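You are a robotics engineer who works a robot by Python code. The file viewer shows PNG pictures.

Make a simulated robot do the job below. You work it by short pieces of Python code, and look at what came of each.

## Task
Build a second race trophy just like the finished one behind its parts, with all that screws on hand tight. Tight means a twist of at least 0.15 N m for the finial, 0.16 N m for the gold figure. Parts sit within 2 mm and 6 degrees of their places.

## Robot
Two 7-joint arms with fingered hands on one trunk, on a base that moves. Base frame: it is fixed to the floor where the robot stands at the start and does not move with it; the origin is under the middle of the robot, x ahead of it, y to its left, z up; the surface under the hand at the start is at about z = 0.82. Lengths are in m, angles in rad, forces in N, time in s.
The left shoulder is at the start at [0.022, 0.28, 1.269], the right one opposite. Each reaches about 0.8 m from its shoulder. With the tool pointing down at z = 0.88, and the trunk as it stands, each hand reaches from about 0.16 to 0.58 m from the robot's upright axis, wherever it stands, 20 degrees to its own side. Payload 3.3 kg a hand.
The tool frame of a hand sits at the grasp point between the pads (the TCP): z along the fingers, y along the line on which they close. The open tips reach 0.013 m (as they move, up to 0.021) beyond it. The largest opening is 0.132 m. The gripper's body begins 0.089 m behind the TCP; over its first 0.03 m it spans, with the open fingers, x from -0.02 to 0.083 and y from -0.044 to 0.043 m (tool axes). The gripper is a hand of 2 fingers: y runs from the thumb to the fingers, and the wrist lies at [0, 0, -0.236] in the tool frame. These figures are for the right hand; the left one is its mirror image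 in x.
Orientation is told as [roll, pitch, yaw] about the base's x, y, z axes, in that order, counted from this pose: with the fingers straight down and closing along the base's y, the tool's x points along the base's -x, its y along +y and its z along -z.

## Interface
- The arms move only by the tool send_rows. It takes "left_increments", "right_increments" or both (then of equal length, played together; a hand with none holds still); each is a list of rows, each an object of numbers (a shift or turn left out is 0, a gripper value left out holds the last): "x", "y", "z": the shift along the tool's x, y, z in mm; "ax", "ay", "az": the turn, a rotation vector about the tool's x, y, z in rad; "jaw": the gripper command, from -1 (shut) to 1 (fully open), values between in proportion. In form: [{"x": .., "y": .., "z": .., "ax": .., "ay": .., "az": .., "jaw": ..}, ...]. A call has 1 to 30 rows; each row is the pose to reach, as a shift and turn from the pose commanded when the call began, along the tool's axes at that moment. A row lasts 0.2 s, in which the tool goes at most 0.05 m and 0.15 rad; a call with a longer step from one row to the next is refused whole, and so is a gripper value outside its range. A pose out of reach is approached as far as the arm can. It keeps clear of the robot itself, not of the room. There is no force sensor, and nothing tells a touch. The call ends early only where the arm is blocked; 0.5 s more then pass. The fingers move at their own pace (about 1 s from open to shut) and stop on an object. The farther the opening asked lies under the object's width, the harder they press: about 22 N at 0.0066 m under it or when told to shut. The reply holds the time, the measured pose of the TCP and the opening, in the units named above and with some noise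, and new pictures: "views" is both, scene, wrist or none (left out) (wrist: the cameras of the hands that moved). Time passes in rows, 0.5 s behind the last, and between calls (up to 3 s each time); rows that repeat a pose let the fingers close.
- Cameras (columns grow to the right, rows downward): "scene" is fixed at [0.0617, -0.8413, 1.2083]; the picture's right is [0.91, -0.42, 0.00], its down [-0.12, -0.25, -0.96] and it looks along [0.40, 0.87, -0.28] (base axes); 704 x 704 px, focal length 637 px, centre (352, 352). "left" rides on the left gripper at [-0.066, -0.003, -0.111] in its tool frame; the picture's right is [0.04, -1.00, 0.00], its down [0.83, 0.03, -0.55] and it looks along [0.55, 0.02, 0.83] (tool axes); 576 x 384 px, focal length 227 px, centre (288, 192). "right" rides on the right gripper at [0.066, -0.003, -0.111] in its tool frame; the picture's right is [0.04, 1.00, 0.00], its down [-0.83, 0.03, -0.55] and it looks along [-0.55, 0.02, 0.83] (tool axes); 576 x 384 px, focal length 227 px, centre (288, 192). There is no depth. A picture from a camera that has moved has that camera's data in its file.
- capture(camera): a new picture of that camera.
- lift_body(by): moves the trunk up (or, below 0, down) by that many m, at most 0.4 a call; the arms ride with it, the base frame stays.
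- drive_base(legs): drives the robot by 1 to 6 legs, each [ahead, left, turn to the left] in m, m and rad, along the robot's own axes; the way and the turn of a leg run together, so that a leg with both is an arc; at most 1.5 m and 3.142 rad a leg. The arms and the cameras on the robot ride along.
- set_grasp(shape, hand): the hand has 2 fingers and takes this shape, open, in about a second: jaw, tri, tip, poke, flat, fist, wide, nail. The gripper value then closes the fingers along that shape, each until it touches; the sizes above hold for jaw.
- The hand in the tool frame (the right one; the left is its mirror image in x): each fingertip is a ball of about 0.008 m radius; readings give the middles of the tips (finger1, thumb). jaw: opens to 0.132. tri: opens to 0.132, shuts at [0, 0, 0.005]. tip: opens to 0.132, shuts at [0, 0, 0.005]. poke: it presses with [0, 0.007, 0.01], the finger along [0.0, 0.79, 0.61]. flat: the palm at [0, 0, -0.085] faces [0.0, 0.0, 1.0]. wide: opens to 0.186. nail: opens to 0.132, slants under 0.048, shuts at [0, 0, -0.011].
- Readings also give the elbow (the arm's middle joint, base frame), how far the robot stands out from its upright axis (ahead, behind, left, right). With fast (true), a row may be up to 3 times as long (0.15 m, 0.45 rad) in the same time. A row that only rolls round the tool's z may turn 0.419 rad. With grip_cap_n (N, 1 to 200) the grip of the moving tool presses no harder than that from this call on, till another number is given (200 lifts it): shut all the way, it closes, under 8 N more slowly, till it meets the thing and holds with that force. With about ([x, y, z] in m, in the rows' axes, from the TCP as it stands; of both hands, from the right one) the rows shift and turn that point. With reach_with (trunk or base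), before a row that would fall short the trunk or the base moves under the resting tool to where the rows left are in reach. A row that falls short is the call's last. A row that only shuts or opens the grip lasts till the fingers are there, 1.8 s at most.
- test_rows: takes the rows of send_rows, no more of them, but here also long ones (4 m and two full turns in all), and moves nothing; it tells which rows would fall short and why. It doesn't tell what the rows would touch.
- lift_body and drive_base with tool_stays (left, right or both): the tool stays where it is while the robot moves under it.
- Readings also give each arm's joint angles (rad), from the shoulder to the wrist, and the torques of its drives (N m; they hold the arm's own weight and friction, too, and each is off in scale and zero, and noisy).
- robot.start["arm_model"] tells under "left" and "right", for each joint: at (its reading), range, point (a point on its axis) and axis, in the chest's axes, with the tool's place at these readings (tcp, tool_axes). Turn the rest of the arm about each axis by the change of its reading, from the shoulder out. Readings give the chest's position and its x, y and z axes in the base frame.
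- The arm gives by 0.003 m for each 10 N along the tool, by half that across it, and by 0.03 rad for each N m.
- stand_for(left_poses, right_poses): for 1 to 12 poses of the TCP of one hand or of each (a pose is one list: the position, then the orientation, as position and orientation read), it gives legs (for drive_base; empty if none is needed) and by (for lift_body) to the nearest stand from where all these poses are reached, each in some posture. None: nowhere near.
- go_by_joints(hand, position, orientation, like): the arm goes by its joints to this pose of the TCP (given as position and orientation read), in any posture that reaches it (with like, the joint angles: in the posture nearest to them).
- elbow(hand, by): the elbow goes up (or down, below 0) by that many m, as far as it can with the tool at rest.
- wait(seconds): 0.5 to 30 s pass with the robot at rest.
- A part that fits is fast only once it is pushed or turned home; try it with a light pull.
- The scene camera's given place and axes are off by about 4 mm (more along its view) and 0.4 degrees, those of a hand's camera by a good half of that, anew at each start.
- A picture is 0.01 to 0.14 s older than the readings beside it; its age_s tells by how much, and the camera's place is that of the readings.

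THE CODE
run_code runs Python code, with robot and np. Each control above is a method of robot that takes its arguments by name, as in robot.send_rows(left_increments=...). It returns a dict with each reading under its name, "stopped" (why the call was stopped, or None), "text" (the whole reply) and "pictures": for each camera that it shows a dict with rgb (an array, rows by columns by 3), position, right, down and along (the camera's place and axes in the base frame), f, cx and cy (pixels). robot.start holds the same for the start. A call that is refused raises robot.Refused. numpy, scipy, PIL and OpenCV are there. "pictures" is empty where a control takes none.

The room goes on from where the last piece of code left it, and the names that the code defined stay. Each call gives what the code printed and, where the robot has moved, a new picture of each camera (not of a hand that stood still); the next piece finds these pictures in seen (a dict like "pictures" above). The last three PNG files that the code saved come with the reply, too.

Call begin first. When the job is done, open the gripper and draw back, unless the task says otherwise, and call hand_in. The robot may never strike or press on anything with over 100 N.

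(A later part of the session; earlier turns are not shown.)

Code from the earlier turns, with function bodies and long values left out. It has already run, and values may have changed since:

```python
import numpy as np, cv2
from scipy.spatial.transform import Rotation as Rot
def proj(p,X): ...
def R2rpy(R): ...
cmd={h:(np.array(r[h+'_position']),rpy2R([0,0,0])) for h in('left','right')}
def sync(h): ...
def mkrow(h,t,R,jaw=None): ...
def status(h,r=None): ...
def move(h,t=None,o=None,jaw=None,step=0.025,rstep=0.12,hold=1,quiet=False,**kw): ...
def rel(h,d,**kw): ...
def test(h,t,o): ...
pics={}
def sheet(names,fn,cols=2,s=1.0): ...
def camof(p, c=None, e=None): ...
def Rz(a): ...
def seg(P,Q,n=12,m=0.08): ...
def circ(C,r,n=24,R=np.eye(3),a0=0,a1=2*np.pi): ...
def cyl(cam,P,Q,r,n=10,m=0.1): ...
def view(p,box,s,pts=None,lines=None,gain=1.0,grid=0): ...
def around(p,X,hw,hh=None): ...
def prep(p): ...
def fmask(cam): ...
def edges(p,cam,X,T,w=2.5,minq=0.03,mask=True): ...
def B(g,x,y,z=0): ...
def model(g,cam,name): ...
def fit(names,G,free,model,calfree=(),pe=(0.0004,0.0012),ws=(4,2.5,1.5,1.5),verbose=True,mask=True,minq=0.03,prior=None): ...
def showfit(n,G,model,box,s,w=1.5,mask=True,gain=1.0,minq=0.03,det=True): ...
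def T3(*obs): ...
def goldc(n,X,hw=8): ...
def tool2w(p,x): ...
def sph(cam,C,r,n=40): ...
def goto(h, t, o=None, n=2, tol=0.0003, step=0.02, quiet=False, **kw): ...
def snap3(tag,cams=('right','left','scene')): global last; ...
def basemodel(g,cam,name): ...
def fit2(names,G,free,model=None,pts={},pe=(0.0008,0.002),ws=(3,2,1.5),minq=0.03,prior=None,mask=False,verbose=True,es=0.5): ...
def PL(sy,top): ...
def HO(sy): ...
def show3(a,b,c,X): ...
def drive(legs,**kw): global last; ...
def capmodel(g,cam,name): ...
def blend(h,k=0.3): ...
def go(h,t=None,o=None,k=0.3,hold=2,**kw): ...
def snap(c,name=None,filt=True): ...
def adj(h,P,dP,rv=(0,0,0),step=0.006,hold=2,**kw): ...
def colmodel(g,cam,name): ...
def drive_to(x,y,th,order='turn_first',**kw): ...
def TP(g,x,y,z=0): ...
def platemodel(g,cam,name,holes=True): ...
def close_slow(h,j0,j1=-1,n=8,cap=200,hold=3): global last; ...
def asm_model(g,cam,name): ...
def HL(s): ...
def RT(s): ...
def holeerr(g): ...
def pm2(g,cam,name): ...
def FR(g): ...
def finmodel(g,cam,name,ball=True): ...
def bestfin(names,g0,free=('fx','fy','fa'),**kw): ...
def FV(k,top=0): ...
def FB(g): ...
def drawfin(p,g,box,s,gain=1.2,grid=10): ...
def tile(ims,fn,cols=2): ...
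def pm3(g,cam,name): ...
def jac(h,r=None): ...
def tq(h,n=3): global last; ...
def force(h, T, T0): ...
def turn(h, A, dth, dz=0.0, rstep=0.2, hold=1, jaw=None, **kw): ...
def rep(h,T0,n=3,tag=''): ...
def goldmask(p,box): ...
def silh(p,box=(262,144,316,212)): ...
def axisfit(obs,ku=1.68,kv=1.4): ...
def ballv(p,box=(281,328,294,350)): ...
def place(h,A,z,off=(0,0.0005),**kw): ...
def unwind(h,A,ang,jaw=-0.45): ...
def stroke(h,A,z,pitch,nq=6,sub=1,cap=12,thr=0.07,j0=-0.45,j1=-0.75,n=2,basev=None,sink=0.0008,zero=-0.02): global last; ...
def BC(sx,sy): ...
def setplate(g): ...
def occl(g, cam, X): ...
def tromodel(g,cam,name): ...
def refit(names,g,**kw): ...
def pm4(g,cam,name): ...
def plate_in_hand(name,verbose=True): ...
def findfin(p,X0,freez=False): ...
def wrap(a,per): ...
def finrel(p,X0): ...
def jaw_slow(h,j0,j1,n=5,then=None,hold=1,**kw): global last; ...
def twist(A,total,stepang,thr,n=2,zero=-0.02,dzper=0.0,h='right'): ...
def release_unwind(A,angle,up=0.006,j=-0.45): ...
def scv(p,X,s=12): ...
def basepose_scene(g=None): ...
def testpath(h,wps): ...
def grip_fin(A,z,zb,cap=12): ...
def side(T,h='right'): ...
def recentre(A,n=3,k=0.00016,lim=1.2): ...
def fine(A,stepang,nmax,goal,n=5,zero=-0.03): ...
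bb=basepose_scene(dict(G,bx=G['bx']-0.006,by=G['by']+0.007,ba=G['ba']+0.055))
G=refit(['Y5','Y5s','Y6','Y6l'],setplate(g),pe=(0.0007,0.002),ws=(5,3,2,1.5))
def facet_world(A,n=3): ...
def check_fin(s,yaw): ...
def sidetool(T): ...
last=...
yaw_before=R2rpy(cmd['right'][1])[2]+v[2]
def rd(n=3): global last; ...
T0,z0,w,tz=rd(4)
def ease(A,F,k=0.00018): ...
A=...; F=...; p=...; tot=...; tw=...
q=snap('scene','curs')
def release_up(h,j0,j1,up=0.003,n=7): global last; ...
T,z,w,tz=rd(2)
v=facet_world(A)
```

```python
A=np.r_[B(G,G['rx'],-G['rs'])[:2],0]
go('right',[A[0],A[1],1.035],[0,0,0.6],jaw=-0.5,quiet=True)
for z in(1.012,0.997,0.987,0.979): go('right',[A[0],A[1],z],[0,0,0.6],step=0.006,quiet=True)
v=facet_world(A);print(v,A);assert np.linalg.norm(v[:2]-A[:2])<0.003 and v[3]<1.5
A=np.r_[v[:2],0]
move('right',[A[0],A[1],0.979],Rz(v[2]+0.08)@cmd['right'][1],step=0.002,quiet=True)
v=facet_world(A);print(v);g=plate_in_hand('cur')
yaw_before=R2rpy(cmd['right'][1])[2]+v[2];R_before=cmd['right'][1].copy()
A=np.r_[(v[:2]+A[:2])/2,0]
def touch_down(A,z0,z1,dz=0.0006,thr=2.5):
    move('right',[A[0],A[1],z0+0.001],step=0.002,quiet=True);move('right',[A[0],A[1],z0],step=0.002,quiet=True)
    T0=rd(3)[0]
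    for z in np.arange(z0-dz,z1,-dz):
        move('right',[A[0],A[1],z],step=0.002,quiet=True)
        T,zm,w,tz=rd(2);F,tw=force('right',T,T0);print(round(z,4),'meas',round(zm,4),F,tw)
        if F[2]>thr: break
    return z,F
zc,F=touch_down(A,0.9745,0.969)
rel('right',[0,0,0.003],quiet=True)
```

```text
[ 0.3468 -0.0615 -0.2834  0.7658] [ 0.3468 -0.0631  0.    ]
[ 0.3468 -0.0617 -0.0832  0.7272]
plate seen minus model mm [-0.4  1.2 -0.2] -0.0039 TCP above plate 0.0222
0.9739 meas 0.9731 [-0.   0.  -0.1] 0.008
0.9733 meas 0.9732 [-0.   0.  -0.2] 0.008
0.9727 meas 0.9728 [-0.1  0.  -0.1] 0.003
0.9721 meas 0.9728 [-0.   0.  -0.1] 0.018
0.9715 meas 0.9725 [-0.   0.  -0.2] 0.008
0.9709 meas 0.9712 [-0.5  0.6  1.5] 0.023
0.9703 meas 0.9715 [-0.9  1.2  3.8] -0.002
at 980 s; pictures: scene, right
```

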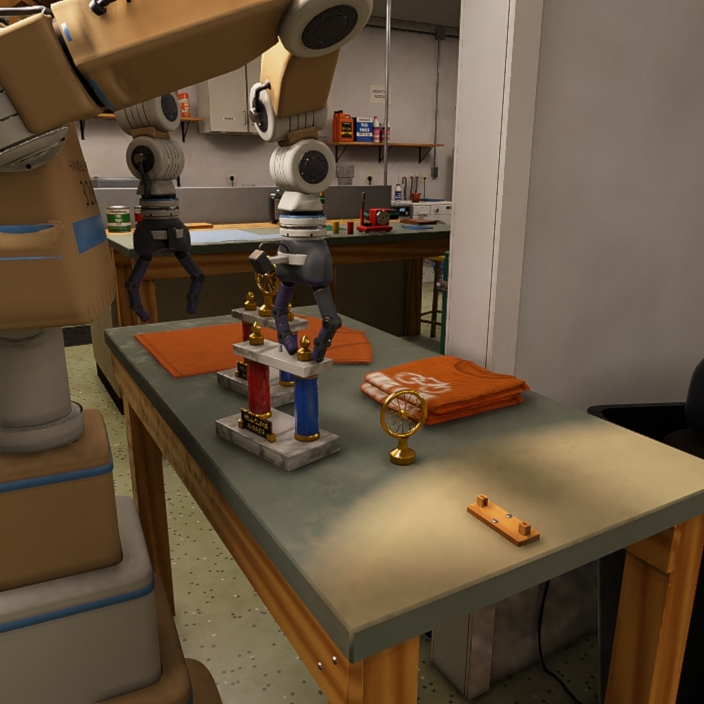

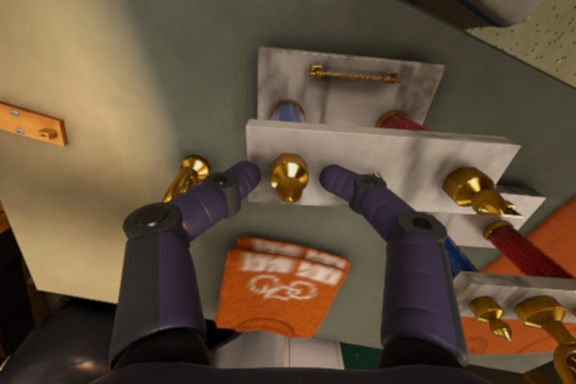

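```python
move('right',np.array([A[0],A[1],0.9718])+cmd['right'][1]@np.array([0.0004,0.0004,0]),step=0.002,quiet=True)
T0,z0,w,tz=rd(4)
jaw_slow('right',-0.5,-0.75,6,then=-1,grip_cap_n=22)
rel('right',[0,0,-0.0015],quiet=True)
for i in range(4):
    T,z,w,tz=rd(3);F,tw=force('right',T,T0);print(round(cmd['right'][0][2],4),F,tw,round(z,4),round(w,4),round(tz,4))
    if F[2]>0.5: break
    rel('right',[0,0,-0.0005],quiet=True)
assert 0.018<w<0.024
tot=0
for i in range(10):
    if np.linalg.norm(F[:2])>2: A=ease(A,F)
    turn('right',A,-0.05,0);tot+=0.05
    T,z,w,tz=rd(3);F,tw=force('right',T,T0)
    p=snap('right','cur');X,dy,r,d=finrel(p,np.array([A[0],A[1],0.957]))
    print(round(tot,2),'tw',tw,'F',F,'z',round(z,4),'w',round(w,4),'tipz',round(tz,4),'lag',round(dy,3),'hand',np.round(d*1000,1)[:2],'finyaw',round(R2rpy(cmd['right'][1])[2]+dy-yaw_before,3),np.round((basepose_scene()-bb)*1000,1))
    if tw>0.22 or dy>0.2 or np.linalg.norm(F[:2])>4.5 or abs(d[0]-0.001)>0.002 or abs(F[2])>8: break
q=snap('scene','curs');tile([view(q,(240,310,340,375),9,gain=1.3,grid=10),view(p,(228,120,348,220),6)],'b.png',2)
```

```text
0.9703 [-1.6 -0.3  3.7] -0.019 0.9713 0.0201 0.004
0.05 tw 0.068 F [-1.3 -0.2  1.8] z 0.9715 w 0.0201 tipz 0.004 lag 0.02 hand [ 0.2 -0.7] finyaw 0.053 [ 0.1  0.  -1.1]
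0.1 tw 0.134 F [-2.3  0.   3.6] z 0.9713 w 0.02 tipz 0.004 lag 0.025 hand [ 0.1 -0.8] finyaw 0.008 [ 0.1  0.  -1.3]
0.15 tw 0.084 F [ 0.6 -1.7  4.7] z 0.9707 w 0.0173 tipz 0.0032 lag -0.006 hand [-0.4 -1.2] finyaw -0.073 [ 0.   0.  -1.6]
0.2 tw 0.091 F [-0.  -0.5  2.3] z 0.9707 w 0.0172 tipz 0.0032 lag 0.01 hand [-0.1 -1.1] finyaw -0.106 [ 0.1  0.  -1.5]
0.25 tw 0.091 F [ 0.9 -0.8  4.4] z 0.971 w 0.0158 tipz 0.0034 lag -0.004 hand [-1.  -0.8] finyaw -0.171 [ 0.   0.  -1.9]
at 997 s; pictures: scene, right, b.png
```

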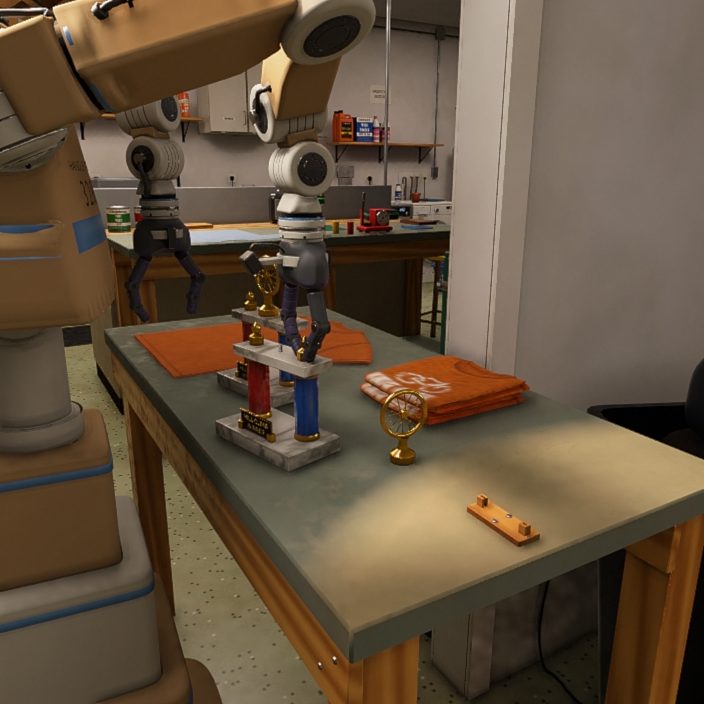

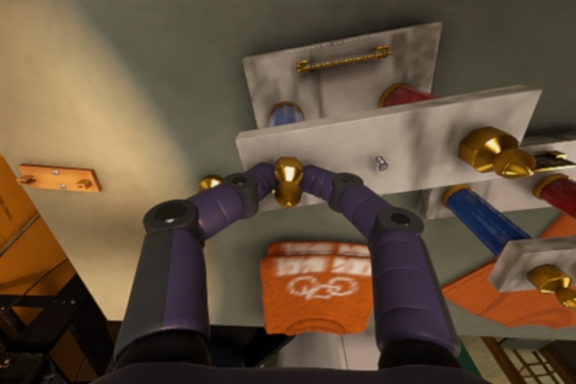

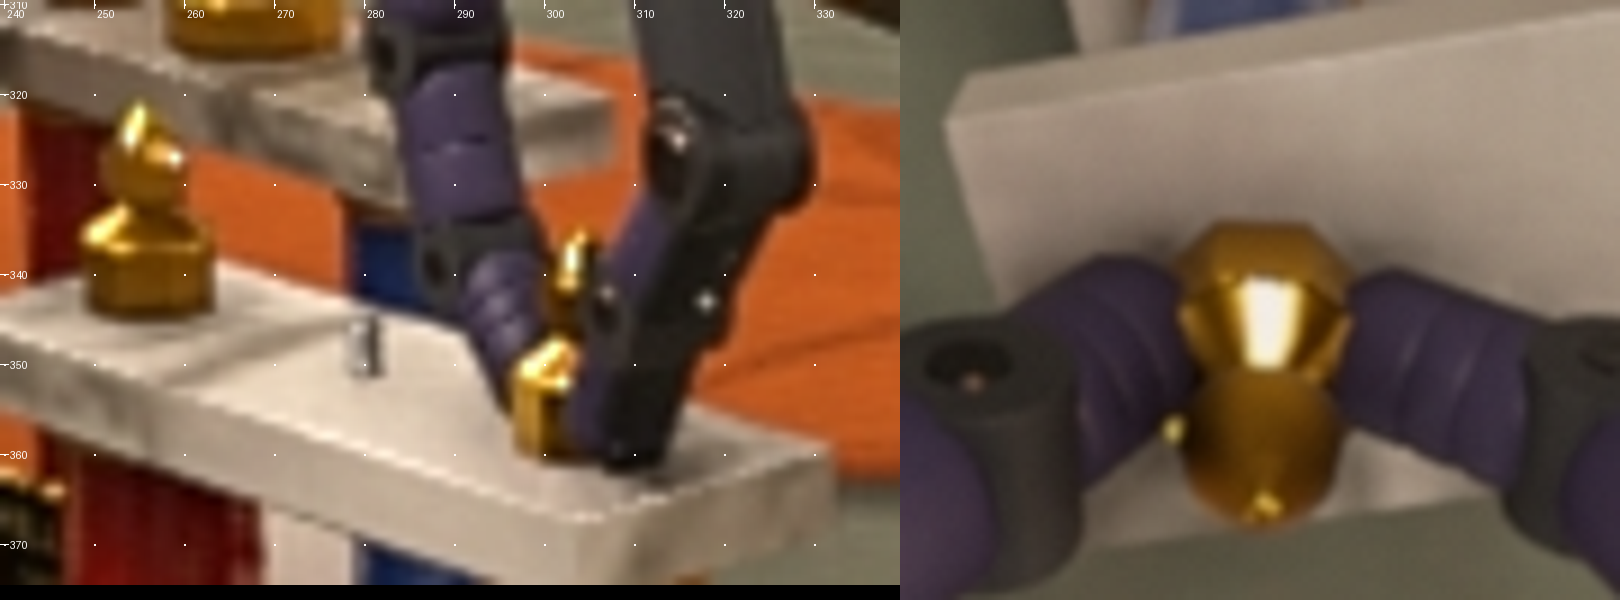

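```python
print(last['right_fingertips'])
release_up('right',-0.85,-0.5,up=0.003)
move('right',[A[0],A[1],0.979],step=0.003,quiet=True)
move('right',[0.3468,-0.0616,0.979],R_before,quiet=True)
v=facet_world(A);print(v,'finial turned',R2rpy(cmd['right'][1])[2]+v[2]-yaw_before)
g=plate_in_hand('cur');print(basepose_scene()-bb)
q=snap('scene','curs');tile([view(q,(225,310,325,375),9,gain=1.3,grid=10),view(pics['cur'],(228,120,348,220),6)],'b.png',2)
```

```text
[[0.0001, 0.0115, 0.0048], [0.0012, -0.014, 0.0028]]
[ 0.3477 -0.0621 -0.2824  0.6685] finial turned -0.19915784341060877
plate seen minus model mm [ 0.3  0.7 -0.3] -0.0019 TCP above plate 0.0223
[ 0.0001 -0.     -0.0018]
at 1001 s; pictures: scene, right, b.png
```

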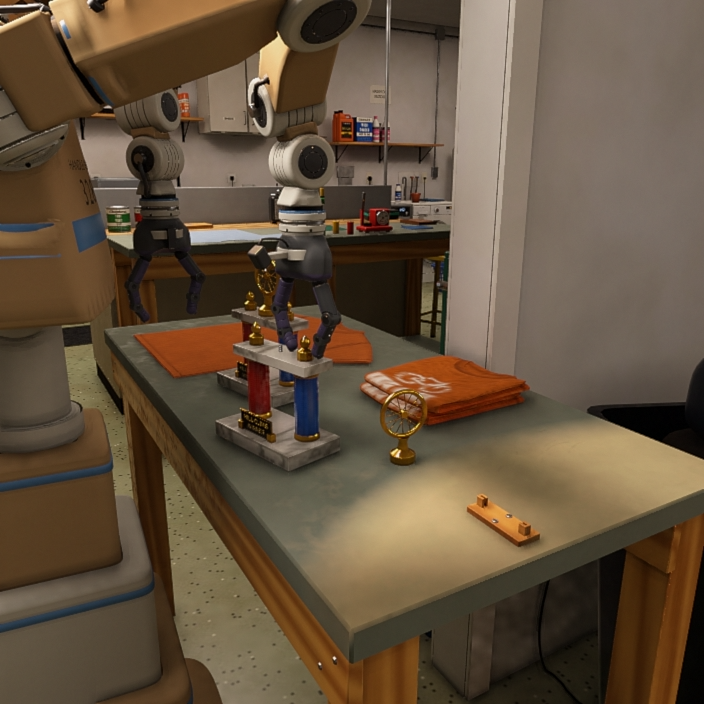

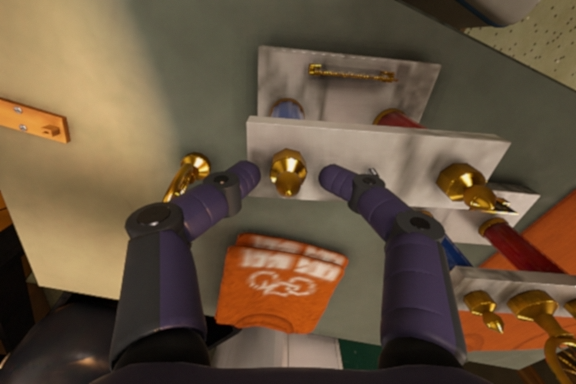

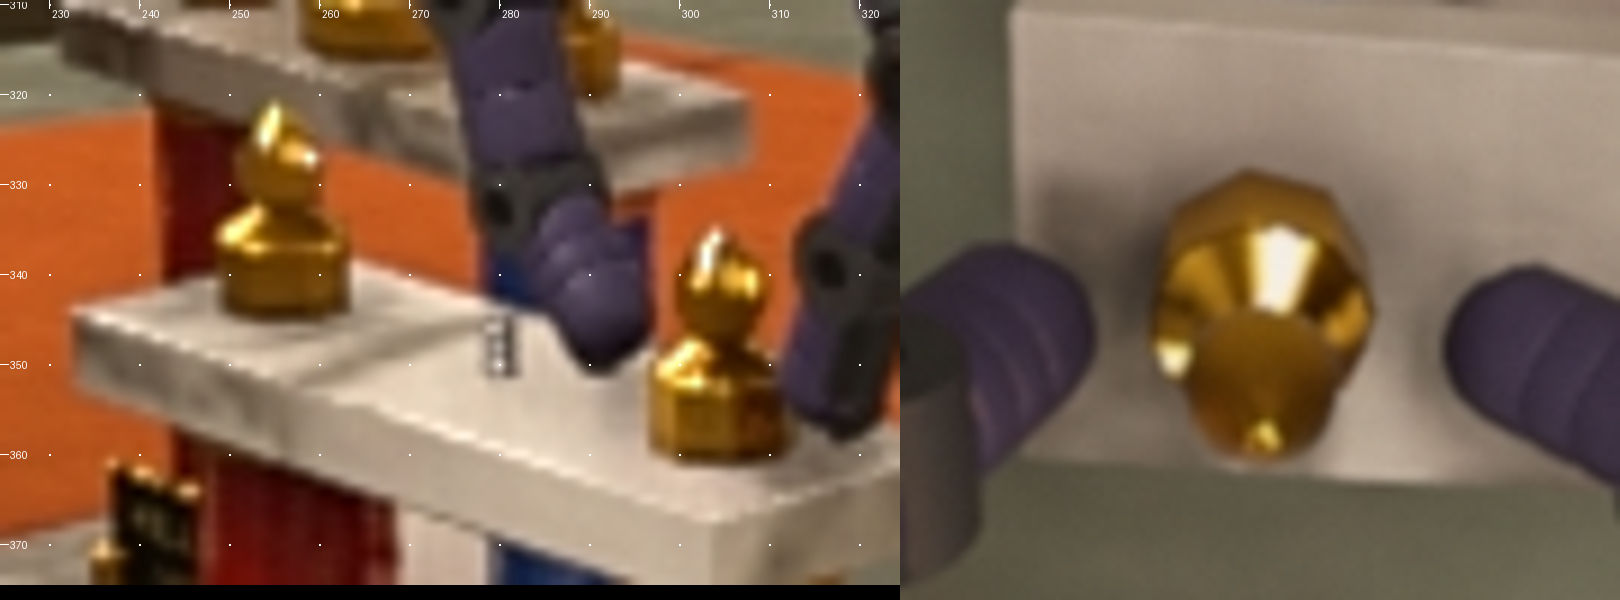

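```python
def regrip(A,yaw,zg,cap=22):
    move('right',[A[0],A[1],0.979],step=0.003,quiet=True)
    turn('right',A,yaw-R2rpy(cmd['right'][1])[2],0,rstep=0.3)
    go('right',[A[0],A[1],0.979],[0,0,yaw],quiet=True)
    v=facet_world(A,2);assert np.linalg.norm(v[:2]-A[:2])<0.003 and v[3]<1.5,v
    A=np.r_[v[:2],0]
    move('right',[A[0],A[1],0.979],Rz(v[2]+0.05)@cmd['right'][1],step=0.002,quiet=True)
    v=facet_world(A,2);A=np.r_[(v[:2]+A[:2])/2,0];y0=R2rpy(cmd['right'][1])[2]+v[2];print('finial',v)
    move('right',np.array([A[0],A[1],zg])+cmd['right'][1]@np.array([0.0,0.0002,0]),step=0.002,quiet=True)
    T0=rd(4)[0]
    jaw_slow('right',-0.5,-0.75,6,then=-1,grip_cap_n=cap)
    for i in range(6):
        T,z,w,tz=rd(2);F,tw=force('right',T,T0);print(round(cmd['right'][0][2],4),F,tw,round(z,4),round(w,4),round(tz,4))
        if F[2]>-0.5: break
        rel('right',[0,0,-0.0005-0.0004*(F[2]<-3)],quiet=True)
    assert 0.017<w<0.024
    return A,T0,y0,F
def tighten(A,T0,y0,F,goal=0.24,nmax=24,st=0.06):
    tot=0
    for i in range(nmax):
        if last['right_joint angles'][6]>2.6: print('wrist end');break
        if np.linalg.norm(F[:2])>2: A=ease(A,F)
        turn('right',A,-st,0);tot+=st
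        T,z,w,tz=rd(2);F,tw=force('right',T,T0)
        p=snap('right','cur');X,dy,r,d=finrel(p,np.array([A[0],A[1],0.957]));db=basepose_scene()-bb
        print(round(tot,2),'tw',tw,'F',F,'z',round(z,4),'w',round(w,4),'tipz',round(tz,4),'lag',round(dy,3),'hand',np.round(d*1000,1)[:2],'finyaw',round(R2rpy(cmd['right'][1])[2]+dy-y0,3),np.round(db*1000,1))
        if tw>goal or dy>0.22 or np.linalg.norm(F[:2])>4.8 or abs(d[0]-0.001)>0.0025 or abs(F[2])>8 or abs(db[2])>0.02 or w<0.0145: break
    return A,F,tw
A=np.array([0.3473,-0.0619,0])
A,T0,y0,F=regrip(A,1.72,0.9719)
A,F,tw=tighten(A,T0,y0,F)
q=snap('scene','curs');tile([view(q,(240,310,340,375),9,gain=1.3,grid=10),view(pics['cur'],(228,120,348,220),6)],'b.png',2)
```

```text
finial [ 0.3471 -0.0619 -0.0814  0.7077]
0.9719 [-1.4 -0.2 -3.2] -0.025 0.9715 0.0217 0.0039
0.971 [-1.7 -0.2 -0. ] -0.025 0.9713 0.0216 0.0039
0.06 tw 0.055 F [-1.3 -0.1  0.5] z 0.9712 w 0.0216 tipz 0.0039 lag -0.007 hand [0.3 0.2] finyaw 0.014 [ 0.1  0.  -1.5]
0.12 tw 0.135 F [-1.3 -0.2  0.5] z 0.9712 w 0.0216 tipz 0.0039 lag 0.01 hand [0.4 0.2] finyaw -0.028 [ 0.1  0.  -1.5]
0.18 tw 0.205 F [-1.8  0.2  0.4] z 0.9712 w 0.0216 tipz 0.0039 lag 0.03 hand [0.5 0.2] finyaw -0.069 [ 0.1  0.  -1.2]
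0.24 tw 0.27 F [-1.5  0.1  0.1] z 0.9712 w 0.0217 tipz 0.0039 lag 0.001 hand [0.4 0.3] finyaw -0.158 [ 0.1 -0.  -1.6]
at 1019 s; pictures: scene, right, b.png
```

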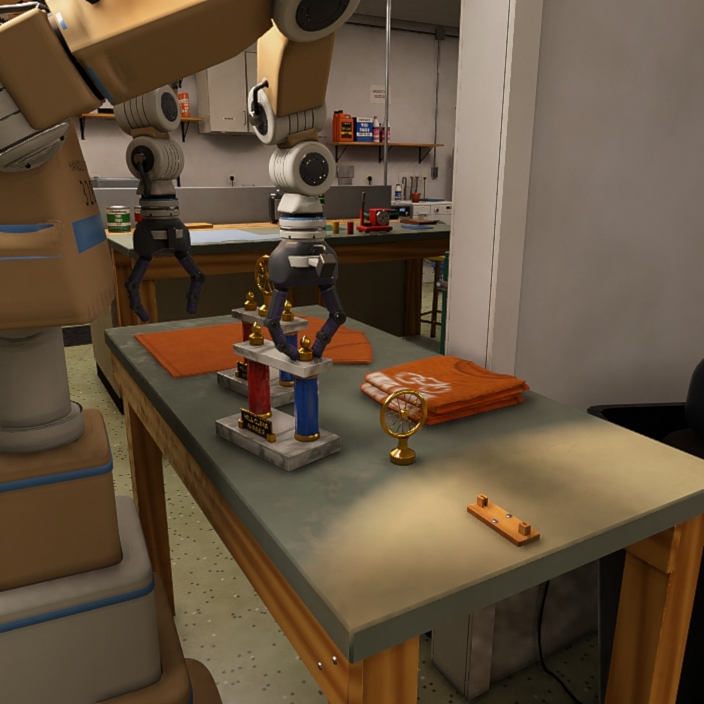

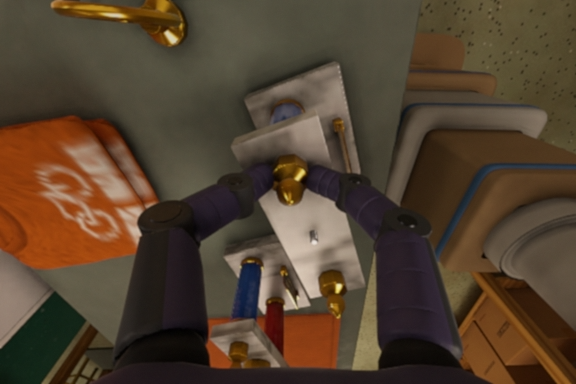

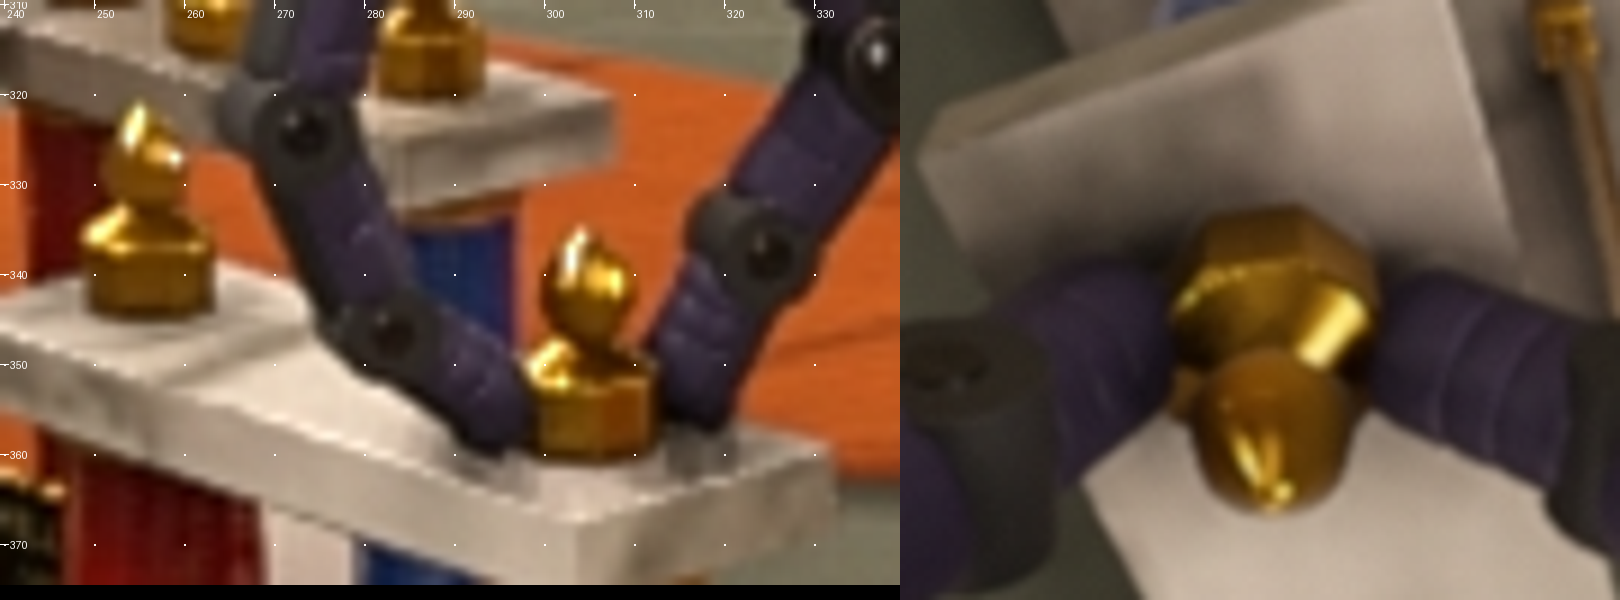

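```python
def letgo(A,back,y0,yaw_ref):
    turn('right',A,back,0.0);T,z,w,tz=rd(1);print('unloaded',force('right',T,T0))
    release_up('right',-0.8,-0.5,up=0.003)
    move('right',[A[0],A[1],0.979],step=0.003,quiet=True)
    move('right',[A[0],A[1],0.979],[0,0,yaw_ref],quiet=True)
    v=facet_world(A);print(v,'finial turned',R2rpy(cmd['right'][1])[2]+v[2]-y0)
    return v
v=letgo(A,0.14,y0,y0+0.08)
g=plate_in_hand('cur');print(basepose_scene()-bb)
finR_yaw=R2rpy(cmd['right'][1])[2]+v[2]
go('right',[A[0],A[1],1.04],step=0.01,quiet=True)
```

```text
unloaded (array([-1.2, -0.6,  0.2]), 0.045)
[ 0.3469 -0.0617 -0.102   0.6409] finial turned -0.021990599261831445
plate seen minus model mm [0.5 0.7 0.6] -0.0065 TCP above plate 0.0213
[ 0.0001 -0.     -0.0015]
at 1025 s; pictures: scene, right
```

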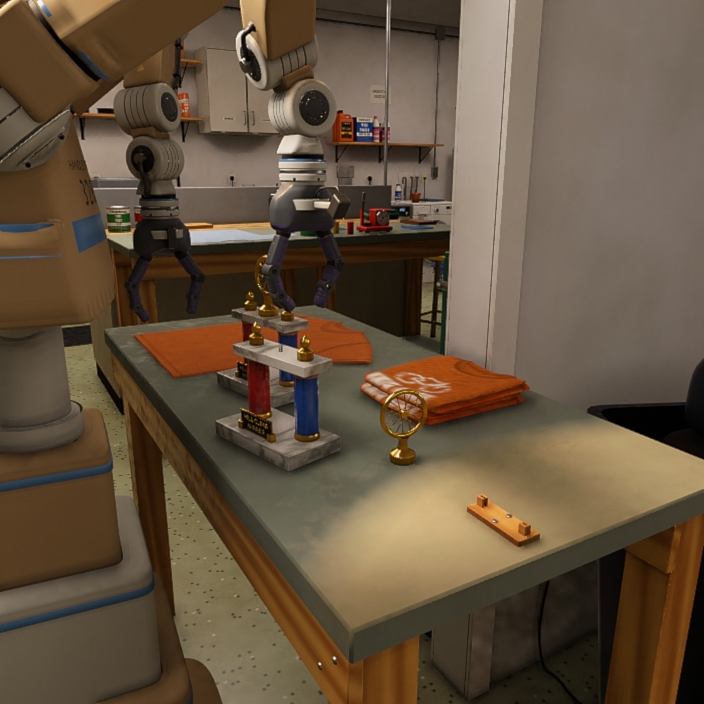

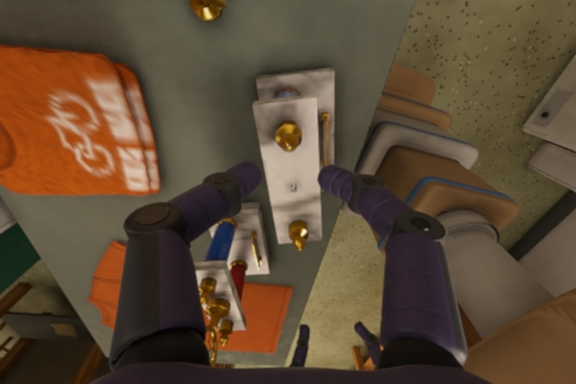

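```python
print(test('right',[0.459,-0.140,0.99],[0,0,1.7]))
go('right',[0.44,-0.13,1.04],[0,0,1.7],jaw=0.3,quiet=True)
go('right',[0.459,-0.140,0.96],[0,0,1.7],quiet=True);snap('right','f1')
go('right',[0.459,-0.140,0.96],[0,0,0.9],quiet=True);snap('right','f2')
go('right',[0.459,-0.140,0.96],[0,0,0.1],quiet=True);snap('right','f3')
snap('scene','fS');status('right')
Xf=np.array([0.459,-0.14,0.875])
tile([view(pics[n],around(pics[n],Xf,70),6,gain=1.3,grid=20) for n in('f1','f2','f3')]+[view(pics['fS'],around(pics['fS'],Xf,52),8,gain=1.3,grid=10)],'b.png',2)
```

```text
every row is in reach
right fingertips at the last pose, as now bent (base frame): [[0.435, -0.144, 0.985], [0.484, -0.137, 0.986]]
right t=1031.8 pos[ 0.4576 -0.141   0.9601] rpy[ 0.    -0.001  0.094] w=0.0836 err_mm[-1.  -0.7  0.1] err_rad[ 0.    -0.001 -0.004] q[ 1.81  0.35 -2.    1.35 -1.27  0.28  0.9 ] tq[15.94, -0.32, 6.07, -1.93, -0.03, -0.21, -0.07]
at 1032 s; pictures: scene, right, b.png
```

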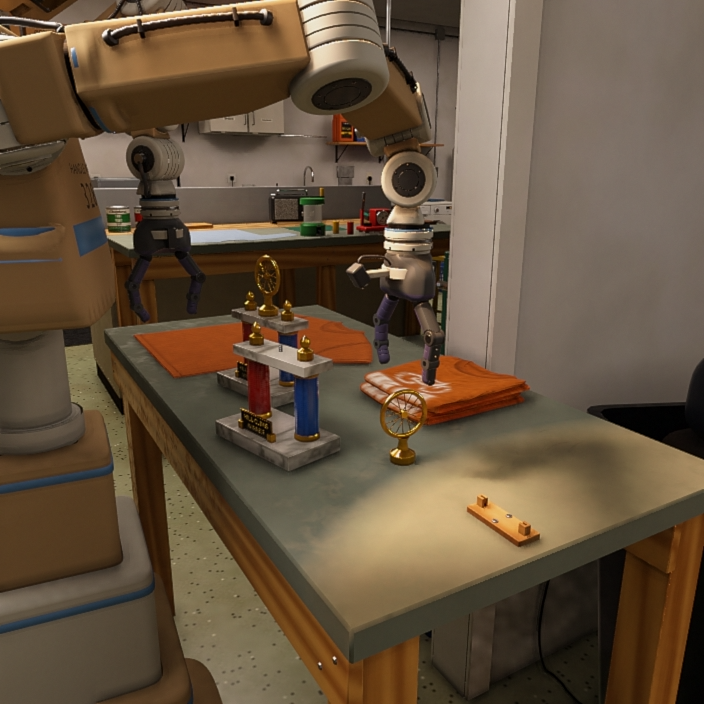

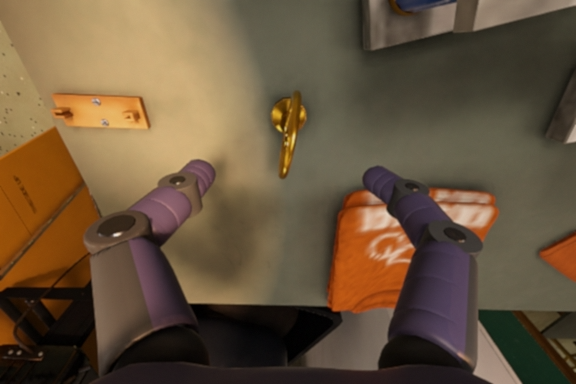

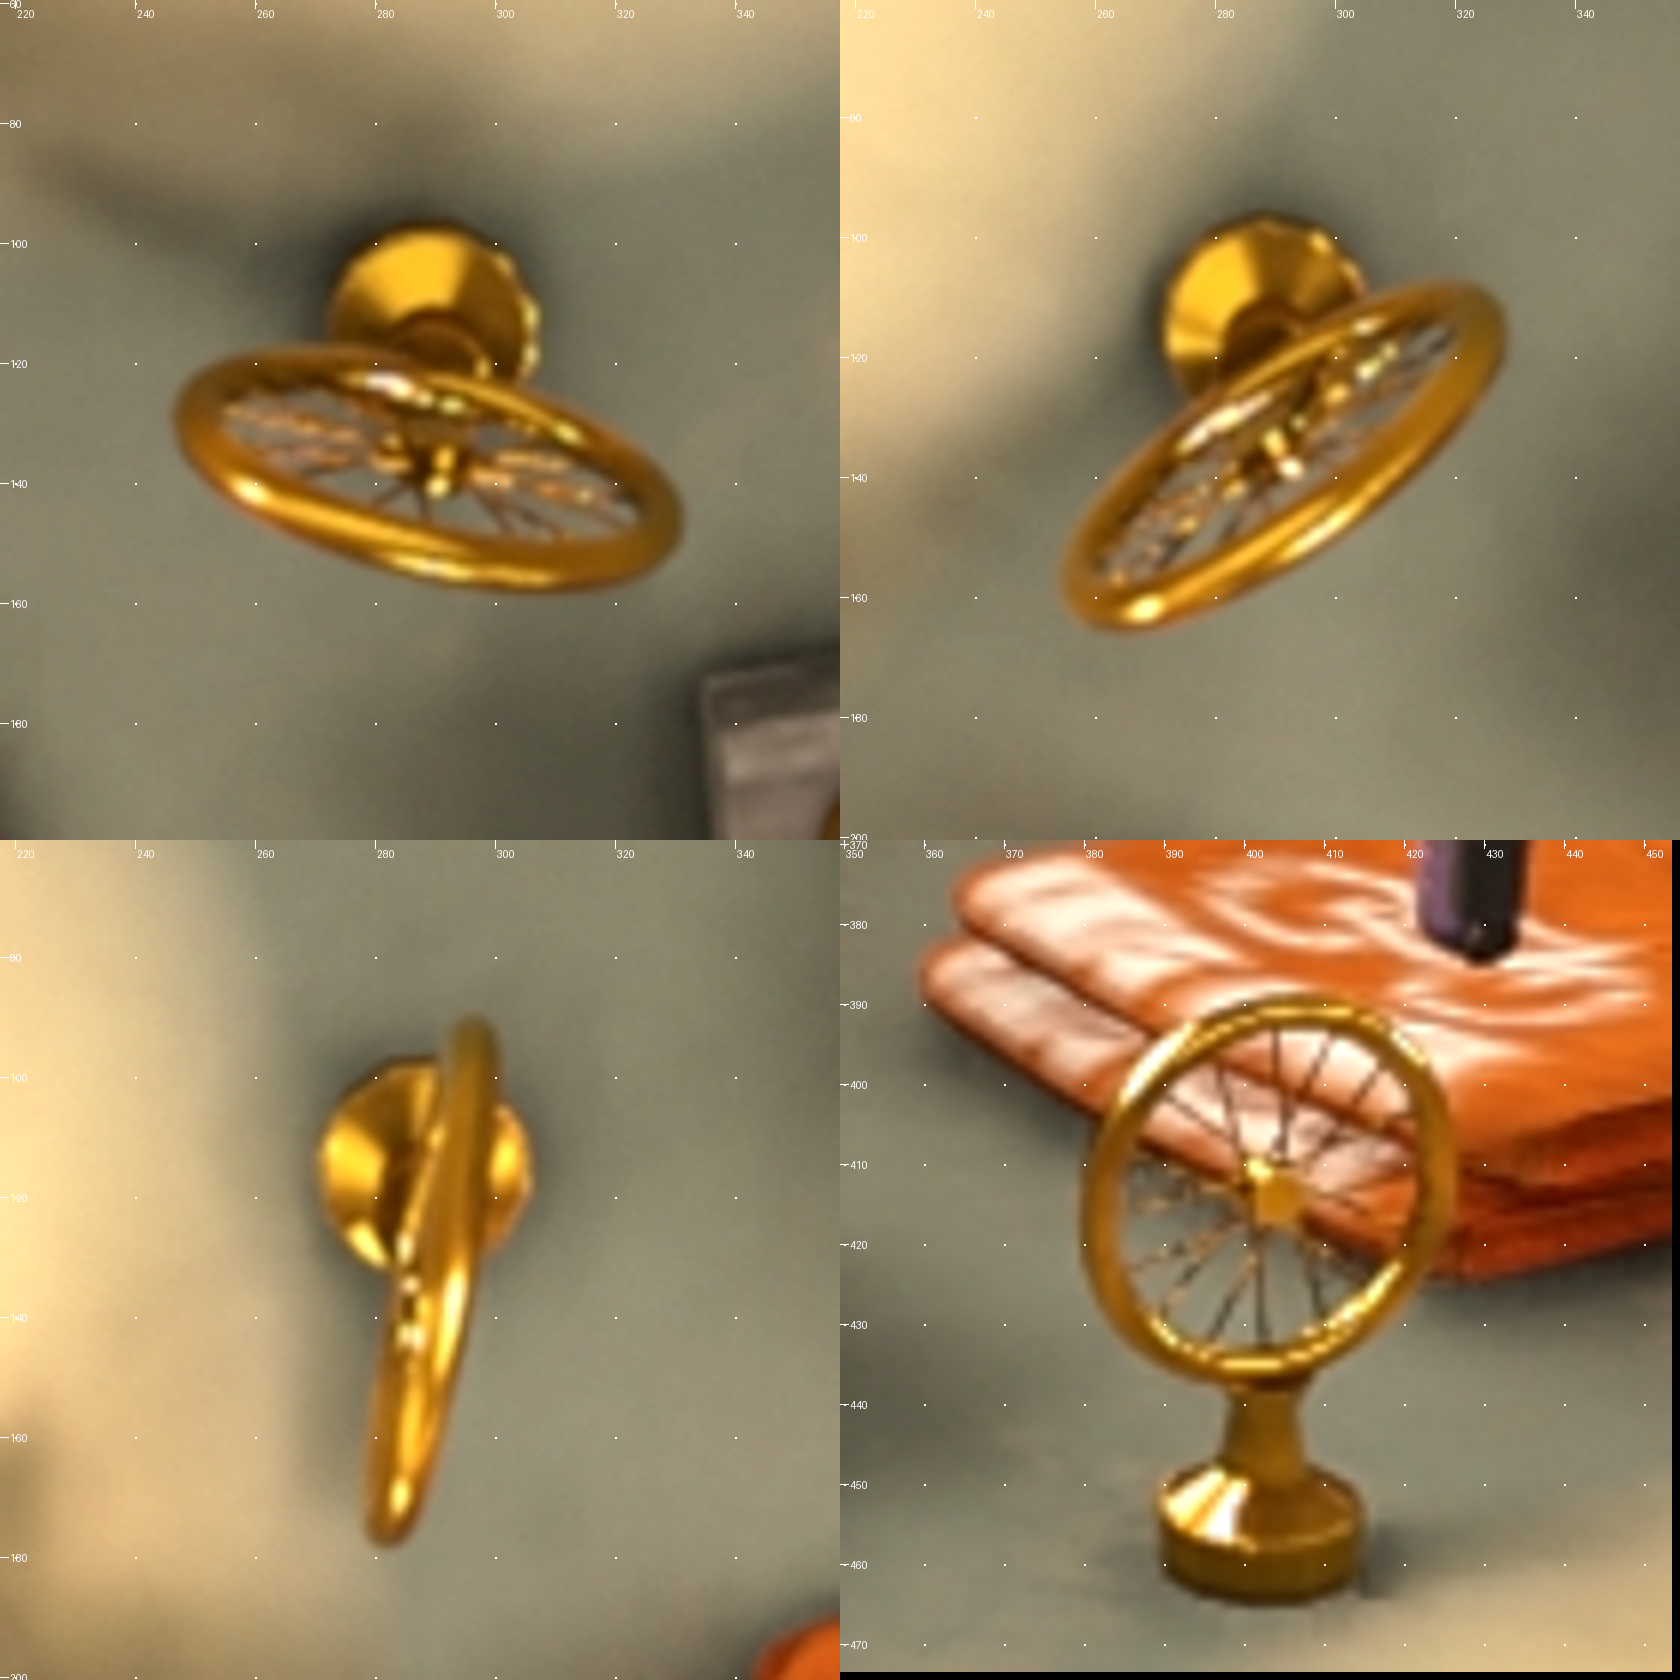

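```python
from scipy.spatial import cKDTree
def WRm(g): return Rot.from_rotvec([g['w1'],g['w2'],0]).as_matrix()@Rz(g['wa'])
def WP(g,x,y,z): # origin at the hub; local x lies in the wheel's plane
    return np.array([g['wx'],g['wy'],g['wz']])+np.stack(np.broadcast_arrays(x,y,z),-1)@WRm(g).T
def wheelmodel(g,cam,name,foot=True):
    R=WRm(g);ph=np.arange(72)*2*np.pi/72
    C=WP(g,g['wR']*np.cos(ph),0*ph,g['wR']*np.sin(ph));t=np.stack([-np.sin(ph),0*ph,np.cos(ph)],1)@R.T
    v=cam['position']-C;d=np.linalg.norm(v,axis=1);v/=d[:,None];n=np.cross(t,v);s=np.linalg.norm(n,axis=1);n/=s[:,None]
    X=np.vstack([C+g['wr']*n,C-g['wr']*n]);T=np.vstack([t,t])
    uvC=proj(cam,C);uv=proj(cam,X);rp=g['wr']*cam['f']/((C-cam['position'])@cam['along'])
    D=np.linalg.norm(uv[:,None]-uvC[None],axis=2)-rp[None]
    idx=np.r_[np.arange(72),np.arange(72)];far=np.minimum((idx[:,None]-np.arange(72))%72,(np.arange(72)-idx[:,None])%72)>5
    k=(np.where(far,D,9).min(1)>2)&np.r_[s>0.25,s>0.25]
    # not against the foot or stem
    ax=WP(g,0,0,np.linspace(-g['wh'],-g['wR']-0.004,8));ra=np.array([g['wf'],g['wf'],g['wf'],g['wf']*.8,.008,.008,.008,.008])*cam['f']/((ax-cam['position'])@cam['along'])
    k&=(np.linalg.norm(uv[:,None]-proj(cam,ax)[None],axis=2)-ra).min(1)>1
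    if foot:
        a=np.arange(40)*2*np.pi/40;ta=np.stack([-np.sin(a),np.cos(a),0*a],1)@R.T;na=np.stack([np.cos(a),np.sin(a),0*a],1)@R.T
        B0=WP(g,g['wf']*np.cos(a),g['wf']*np.sin(a),0*a-g['wh']);B1=B0+R[:,2]*g['ww']
        vv=cam['position']-B0;vv/=np.linalg.norm(vv,axis=1)[:,None];fr=np.sum(vv*na,1)
        F=np.vstack([B0,B1]);kf=np.r_[fr>0.03,fr<0.0]
        uf=proj(cam,F);kf&=(np.linalg.norm(uf[:,None]-uvC[None],axis=2)-rp[None]).min(1)>2
        o=proj(cam,ax[4:]);kf&=(np.linalg.norm(uf[:,None]-o[None],axis=2)-ra[4:]).min(1)>1
        el=abs(vv@R[:,2]).mean()
        if el<0.55: kf[40:]=False
        X=np.vstack([X,F]);T=np.vstack([T,ta,ta]);k=np.r_[k,kf]
    return X,T,k
def drawm(n,g,mod,box,s,gain=1.3):
    p=pics[n];cam=camof(p);X,T,k=mod(g,cam,n);return view(p,box,s,pts=[('cyan',proj(cam,X[k]))],gain=gain,grid=20)
W=dict(wx=0.459,wy=-0.14,wz=0.886,wa=-0.05,w1=0,w2=0,wR=0.030,wr=0.003,wh=0.066,wf=0.0168,ww=0.010)
ns=['f1','f2','f3','fS']
W=fit2(ns,W,['wx','wy','wz','wa'],wheelmodel,pe=None,ws=(5,4,3))
W=fit2(ns,W,['wx','wy','wz','wa','wR','wr','wh','wf'],wheelmodel,ws=(3,2,1.5))
tile([drawm(n,W,wheelmodel,around(pics[n],Xf,70 if n!='fS' else 52),6 if n!='fS' else 8) for n in ns],'b.png',2)
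```

```text
{'wx': (0.4582, 0.0001), 'wy': (-0.1392, 0.0001), 'wz': (0.8852, 0.0003), 'wa': (-0.108, 0.004)}
f1 113 med 1.1 e [0. 0. 0. 0. 0. 0.] pts []
f2 116 med 0.87 e [0. 0. 0. 0. 0. 0.] pts []
f3 53 med 1.12 e [0. 0. 0. 0. 0. 0.] pts []
fS 127 med 0.84 e [0. 0. 0. 0. 0. 0.] pts []
{'wx': (0.4586, 0.0003), 'wy': (-0.1406, 0.0005), 'wz': (0.8885, 0.0003), 'wa': (-0.0514, 0.0026), 'wR': (0.0321, 0.0001), 'wr': (0.003, 0.0), 'wh': (0.0691, 0.0003), 'wf': (0.0167, 0.0001)}
f1 128 med 0.31 e [ 0.2  0.1 -0.2 -0.8 -0.   0.5] pts []
f2 123 med 0.34 e [ 0.7 -0.3  0.3 -1.1 -0.  -0.3] pts []
f3 44 med 0.23 e [-0.2 -0.2 -0.1  0.   0.4 -0.5] pts []
fS 131 med 0.18 e [0. 0. 0. 0. 0. 0.] pts []
at 1032 s; pictures: b.png
```

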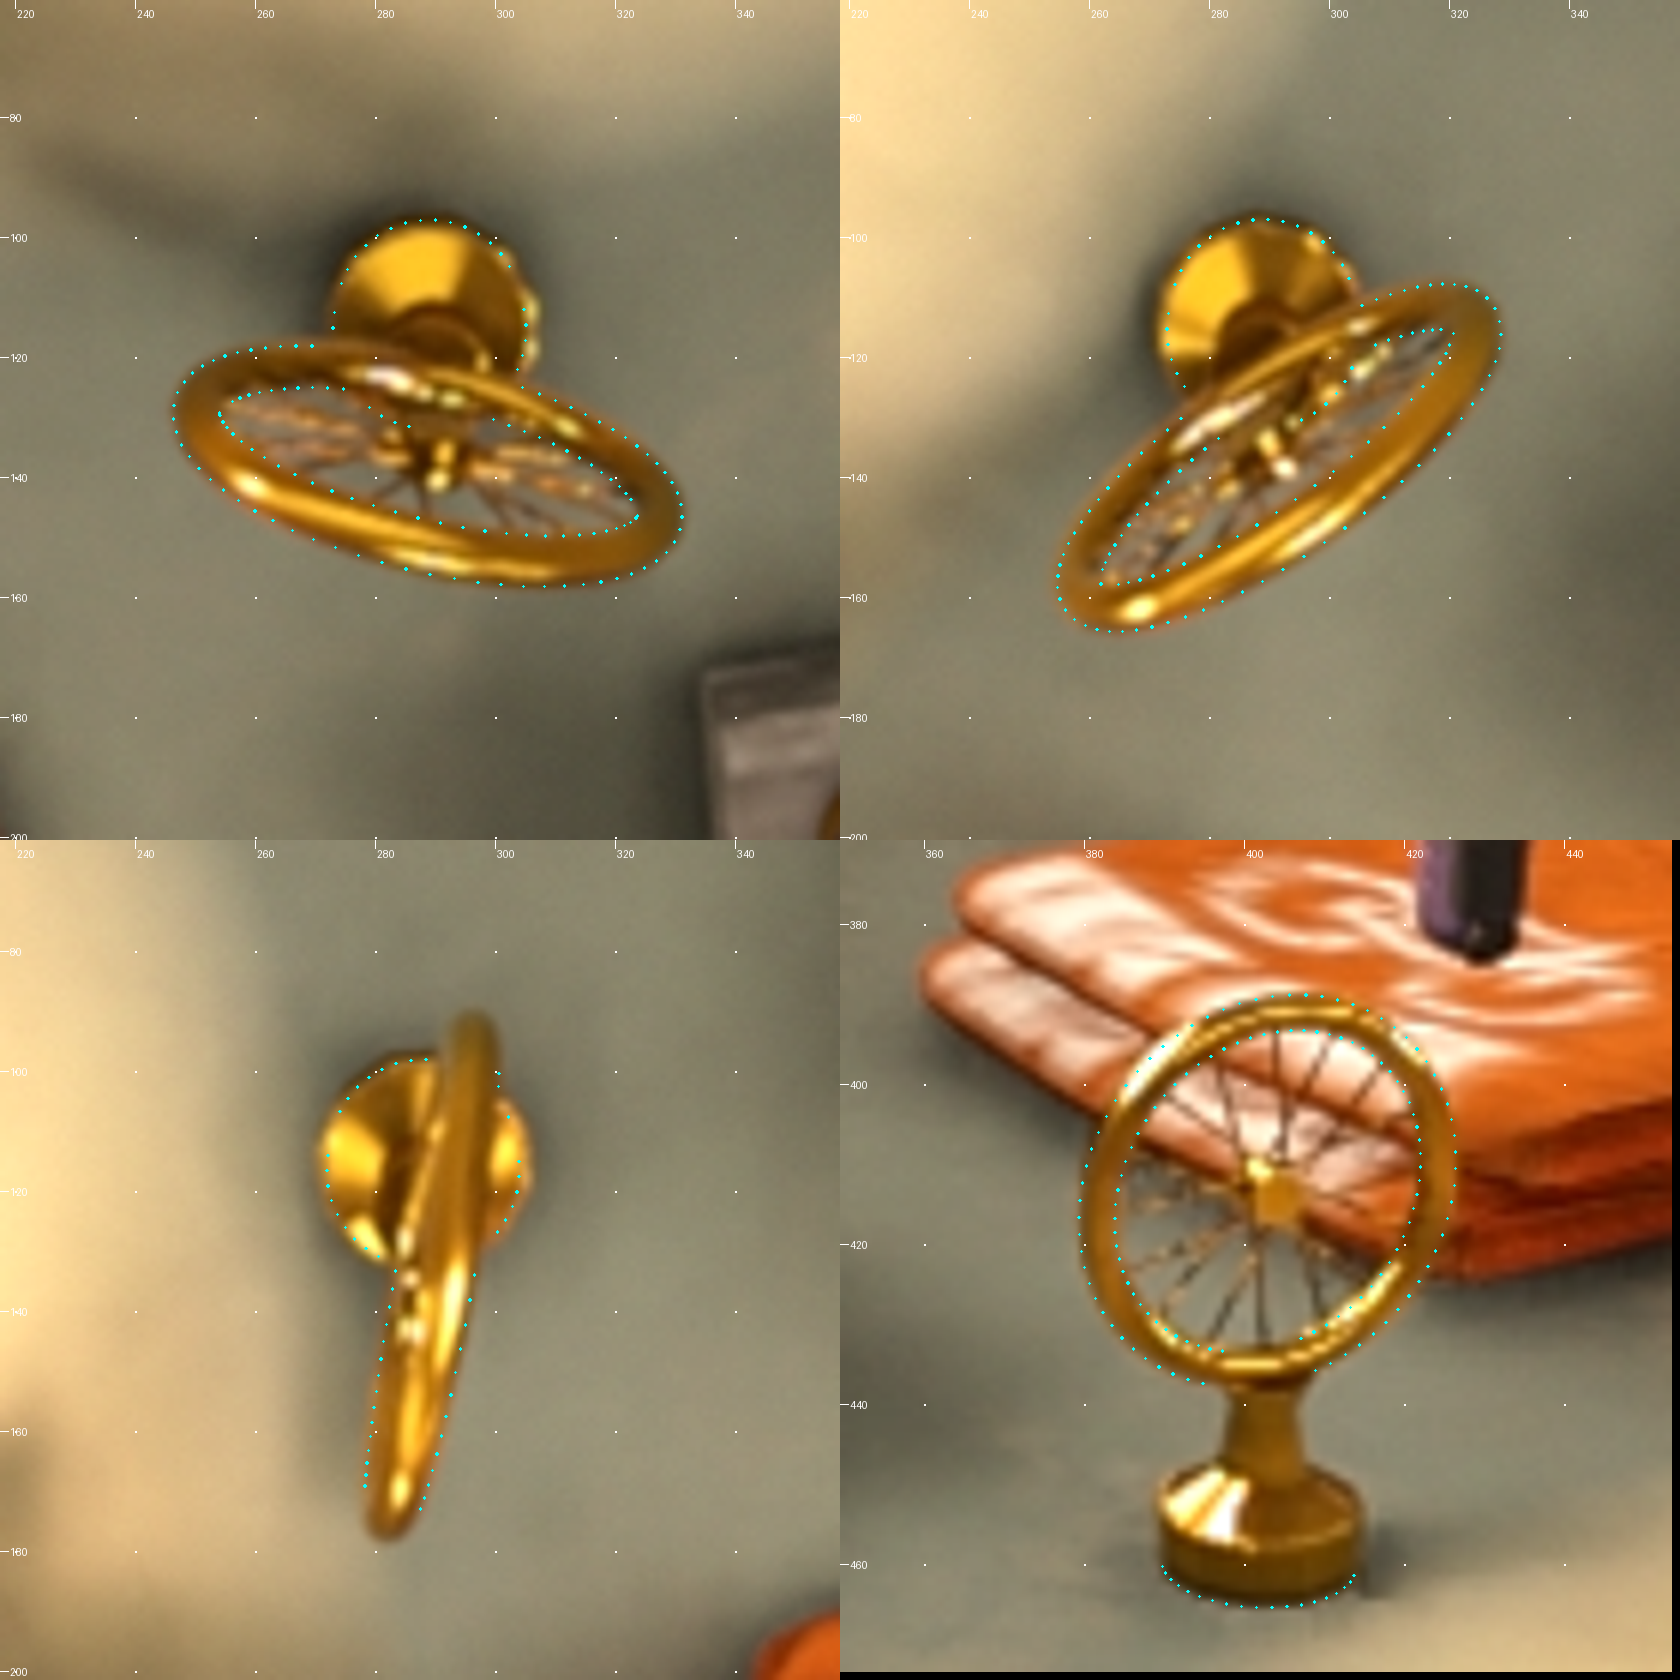

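```python
W['wf']=0.0172;W['wh']=0.0685
W0=dict(W)
go('right',[0.459,-0.14,1.04],[0,0,0.4],jaw=-0.3,quiet=True)
S=np.array([0.3285,-0.0108,0.957])
go('right',[S[0],S[1],1.04],[0,0,0.36],quiet=True)
for i,yaw in enumerate((0.36,1.93,3.5)):
    go('right',[S[0],S[1],1.012],[0,0,yaw],quiet=True,rstep=0.25);go('right',[S[0],S[1],1.012],[0,0,yaw],quiet=True);snap('right','st%d'%i)
status('right')
ns=['st0','st1','st2']
Gs=fit2(ns,G,['tx','ty','tz','ta'],pm4,ws=(4,2.5,1.5))
tile([view(pics[n],around(pics[n],S+[0,0,0.004],22),14,gain=1.3,grid=10,pts=[('red',proj(camof(pics[n]),TP(Gs,0,0,0))),('cyan',proj(camof(pics[n]),TP(Gs,0,0,0.009)))]) for n in ns],'b.png',3)
```

```text
right t=1042.6 pos[ 0.3284 -0.0111  1.0128] rpy[ 0.002 -0.002 -2.78 ] w=0.0456 err_mm[-0.1 -0.2  0.6] err_rad[-0.002  0.001  0.002] q[ 2.24  0.04 -2.2   1.96 -0.8   0.41 -1.64] tq[12.43, 1.74, 4.63, -2.74, 0.01, -0.24, -0.02] 
{'tx': (0.3287, 0.0005), 'ty': (-0.0113, 0.0005), 'tz': (0.957, 0.0005), 'ta': (0.3587, 0.0018)}
st0 38 med 0.08 e [ 0.1 -0.3 -0.4 -0.4  0.1 -0.5] pts []
st1 45 med 0.13 e [-0.2  0.3  0.1 -0.3  0.  -0.6] pts []
st2 37 med 0.1 e [0.1 0.  0.3 0.2 0.1 0.9] pts []
at 1043 s; pictures: scene, right, b.png
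```

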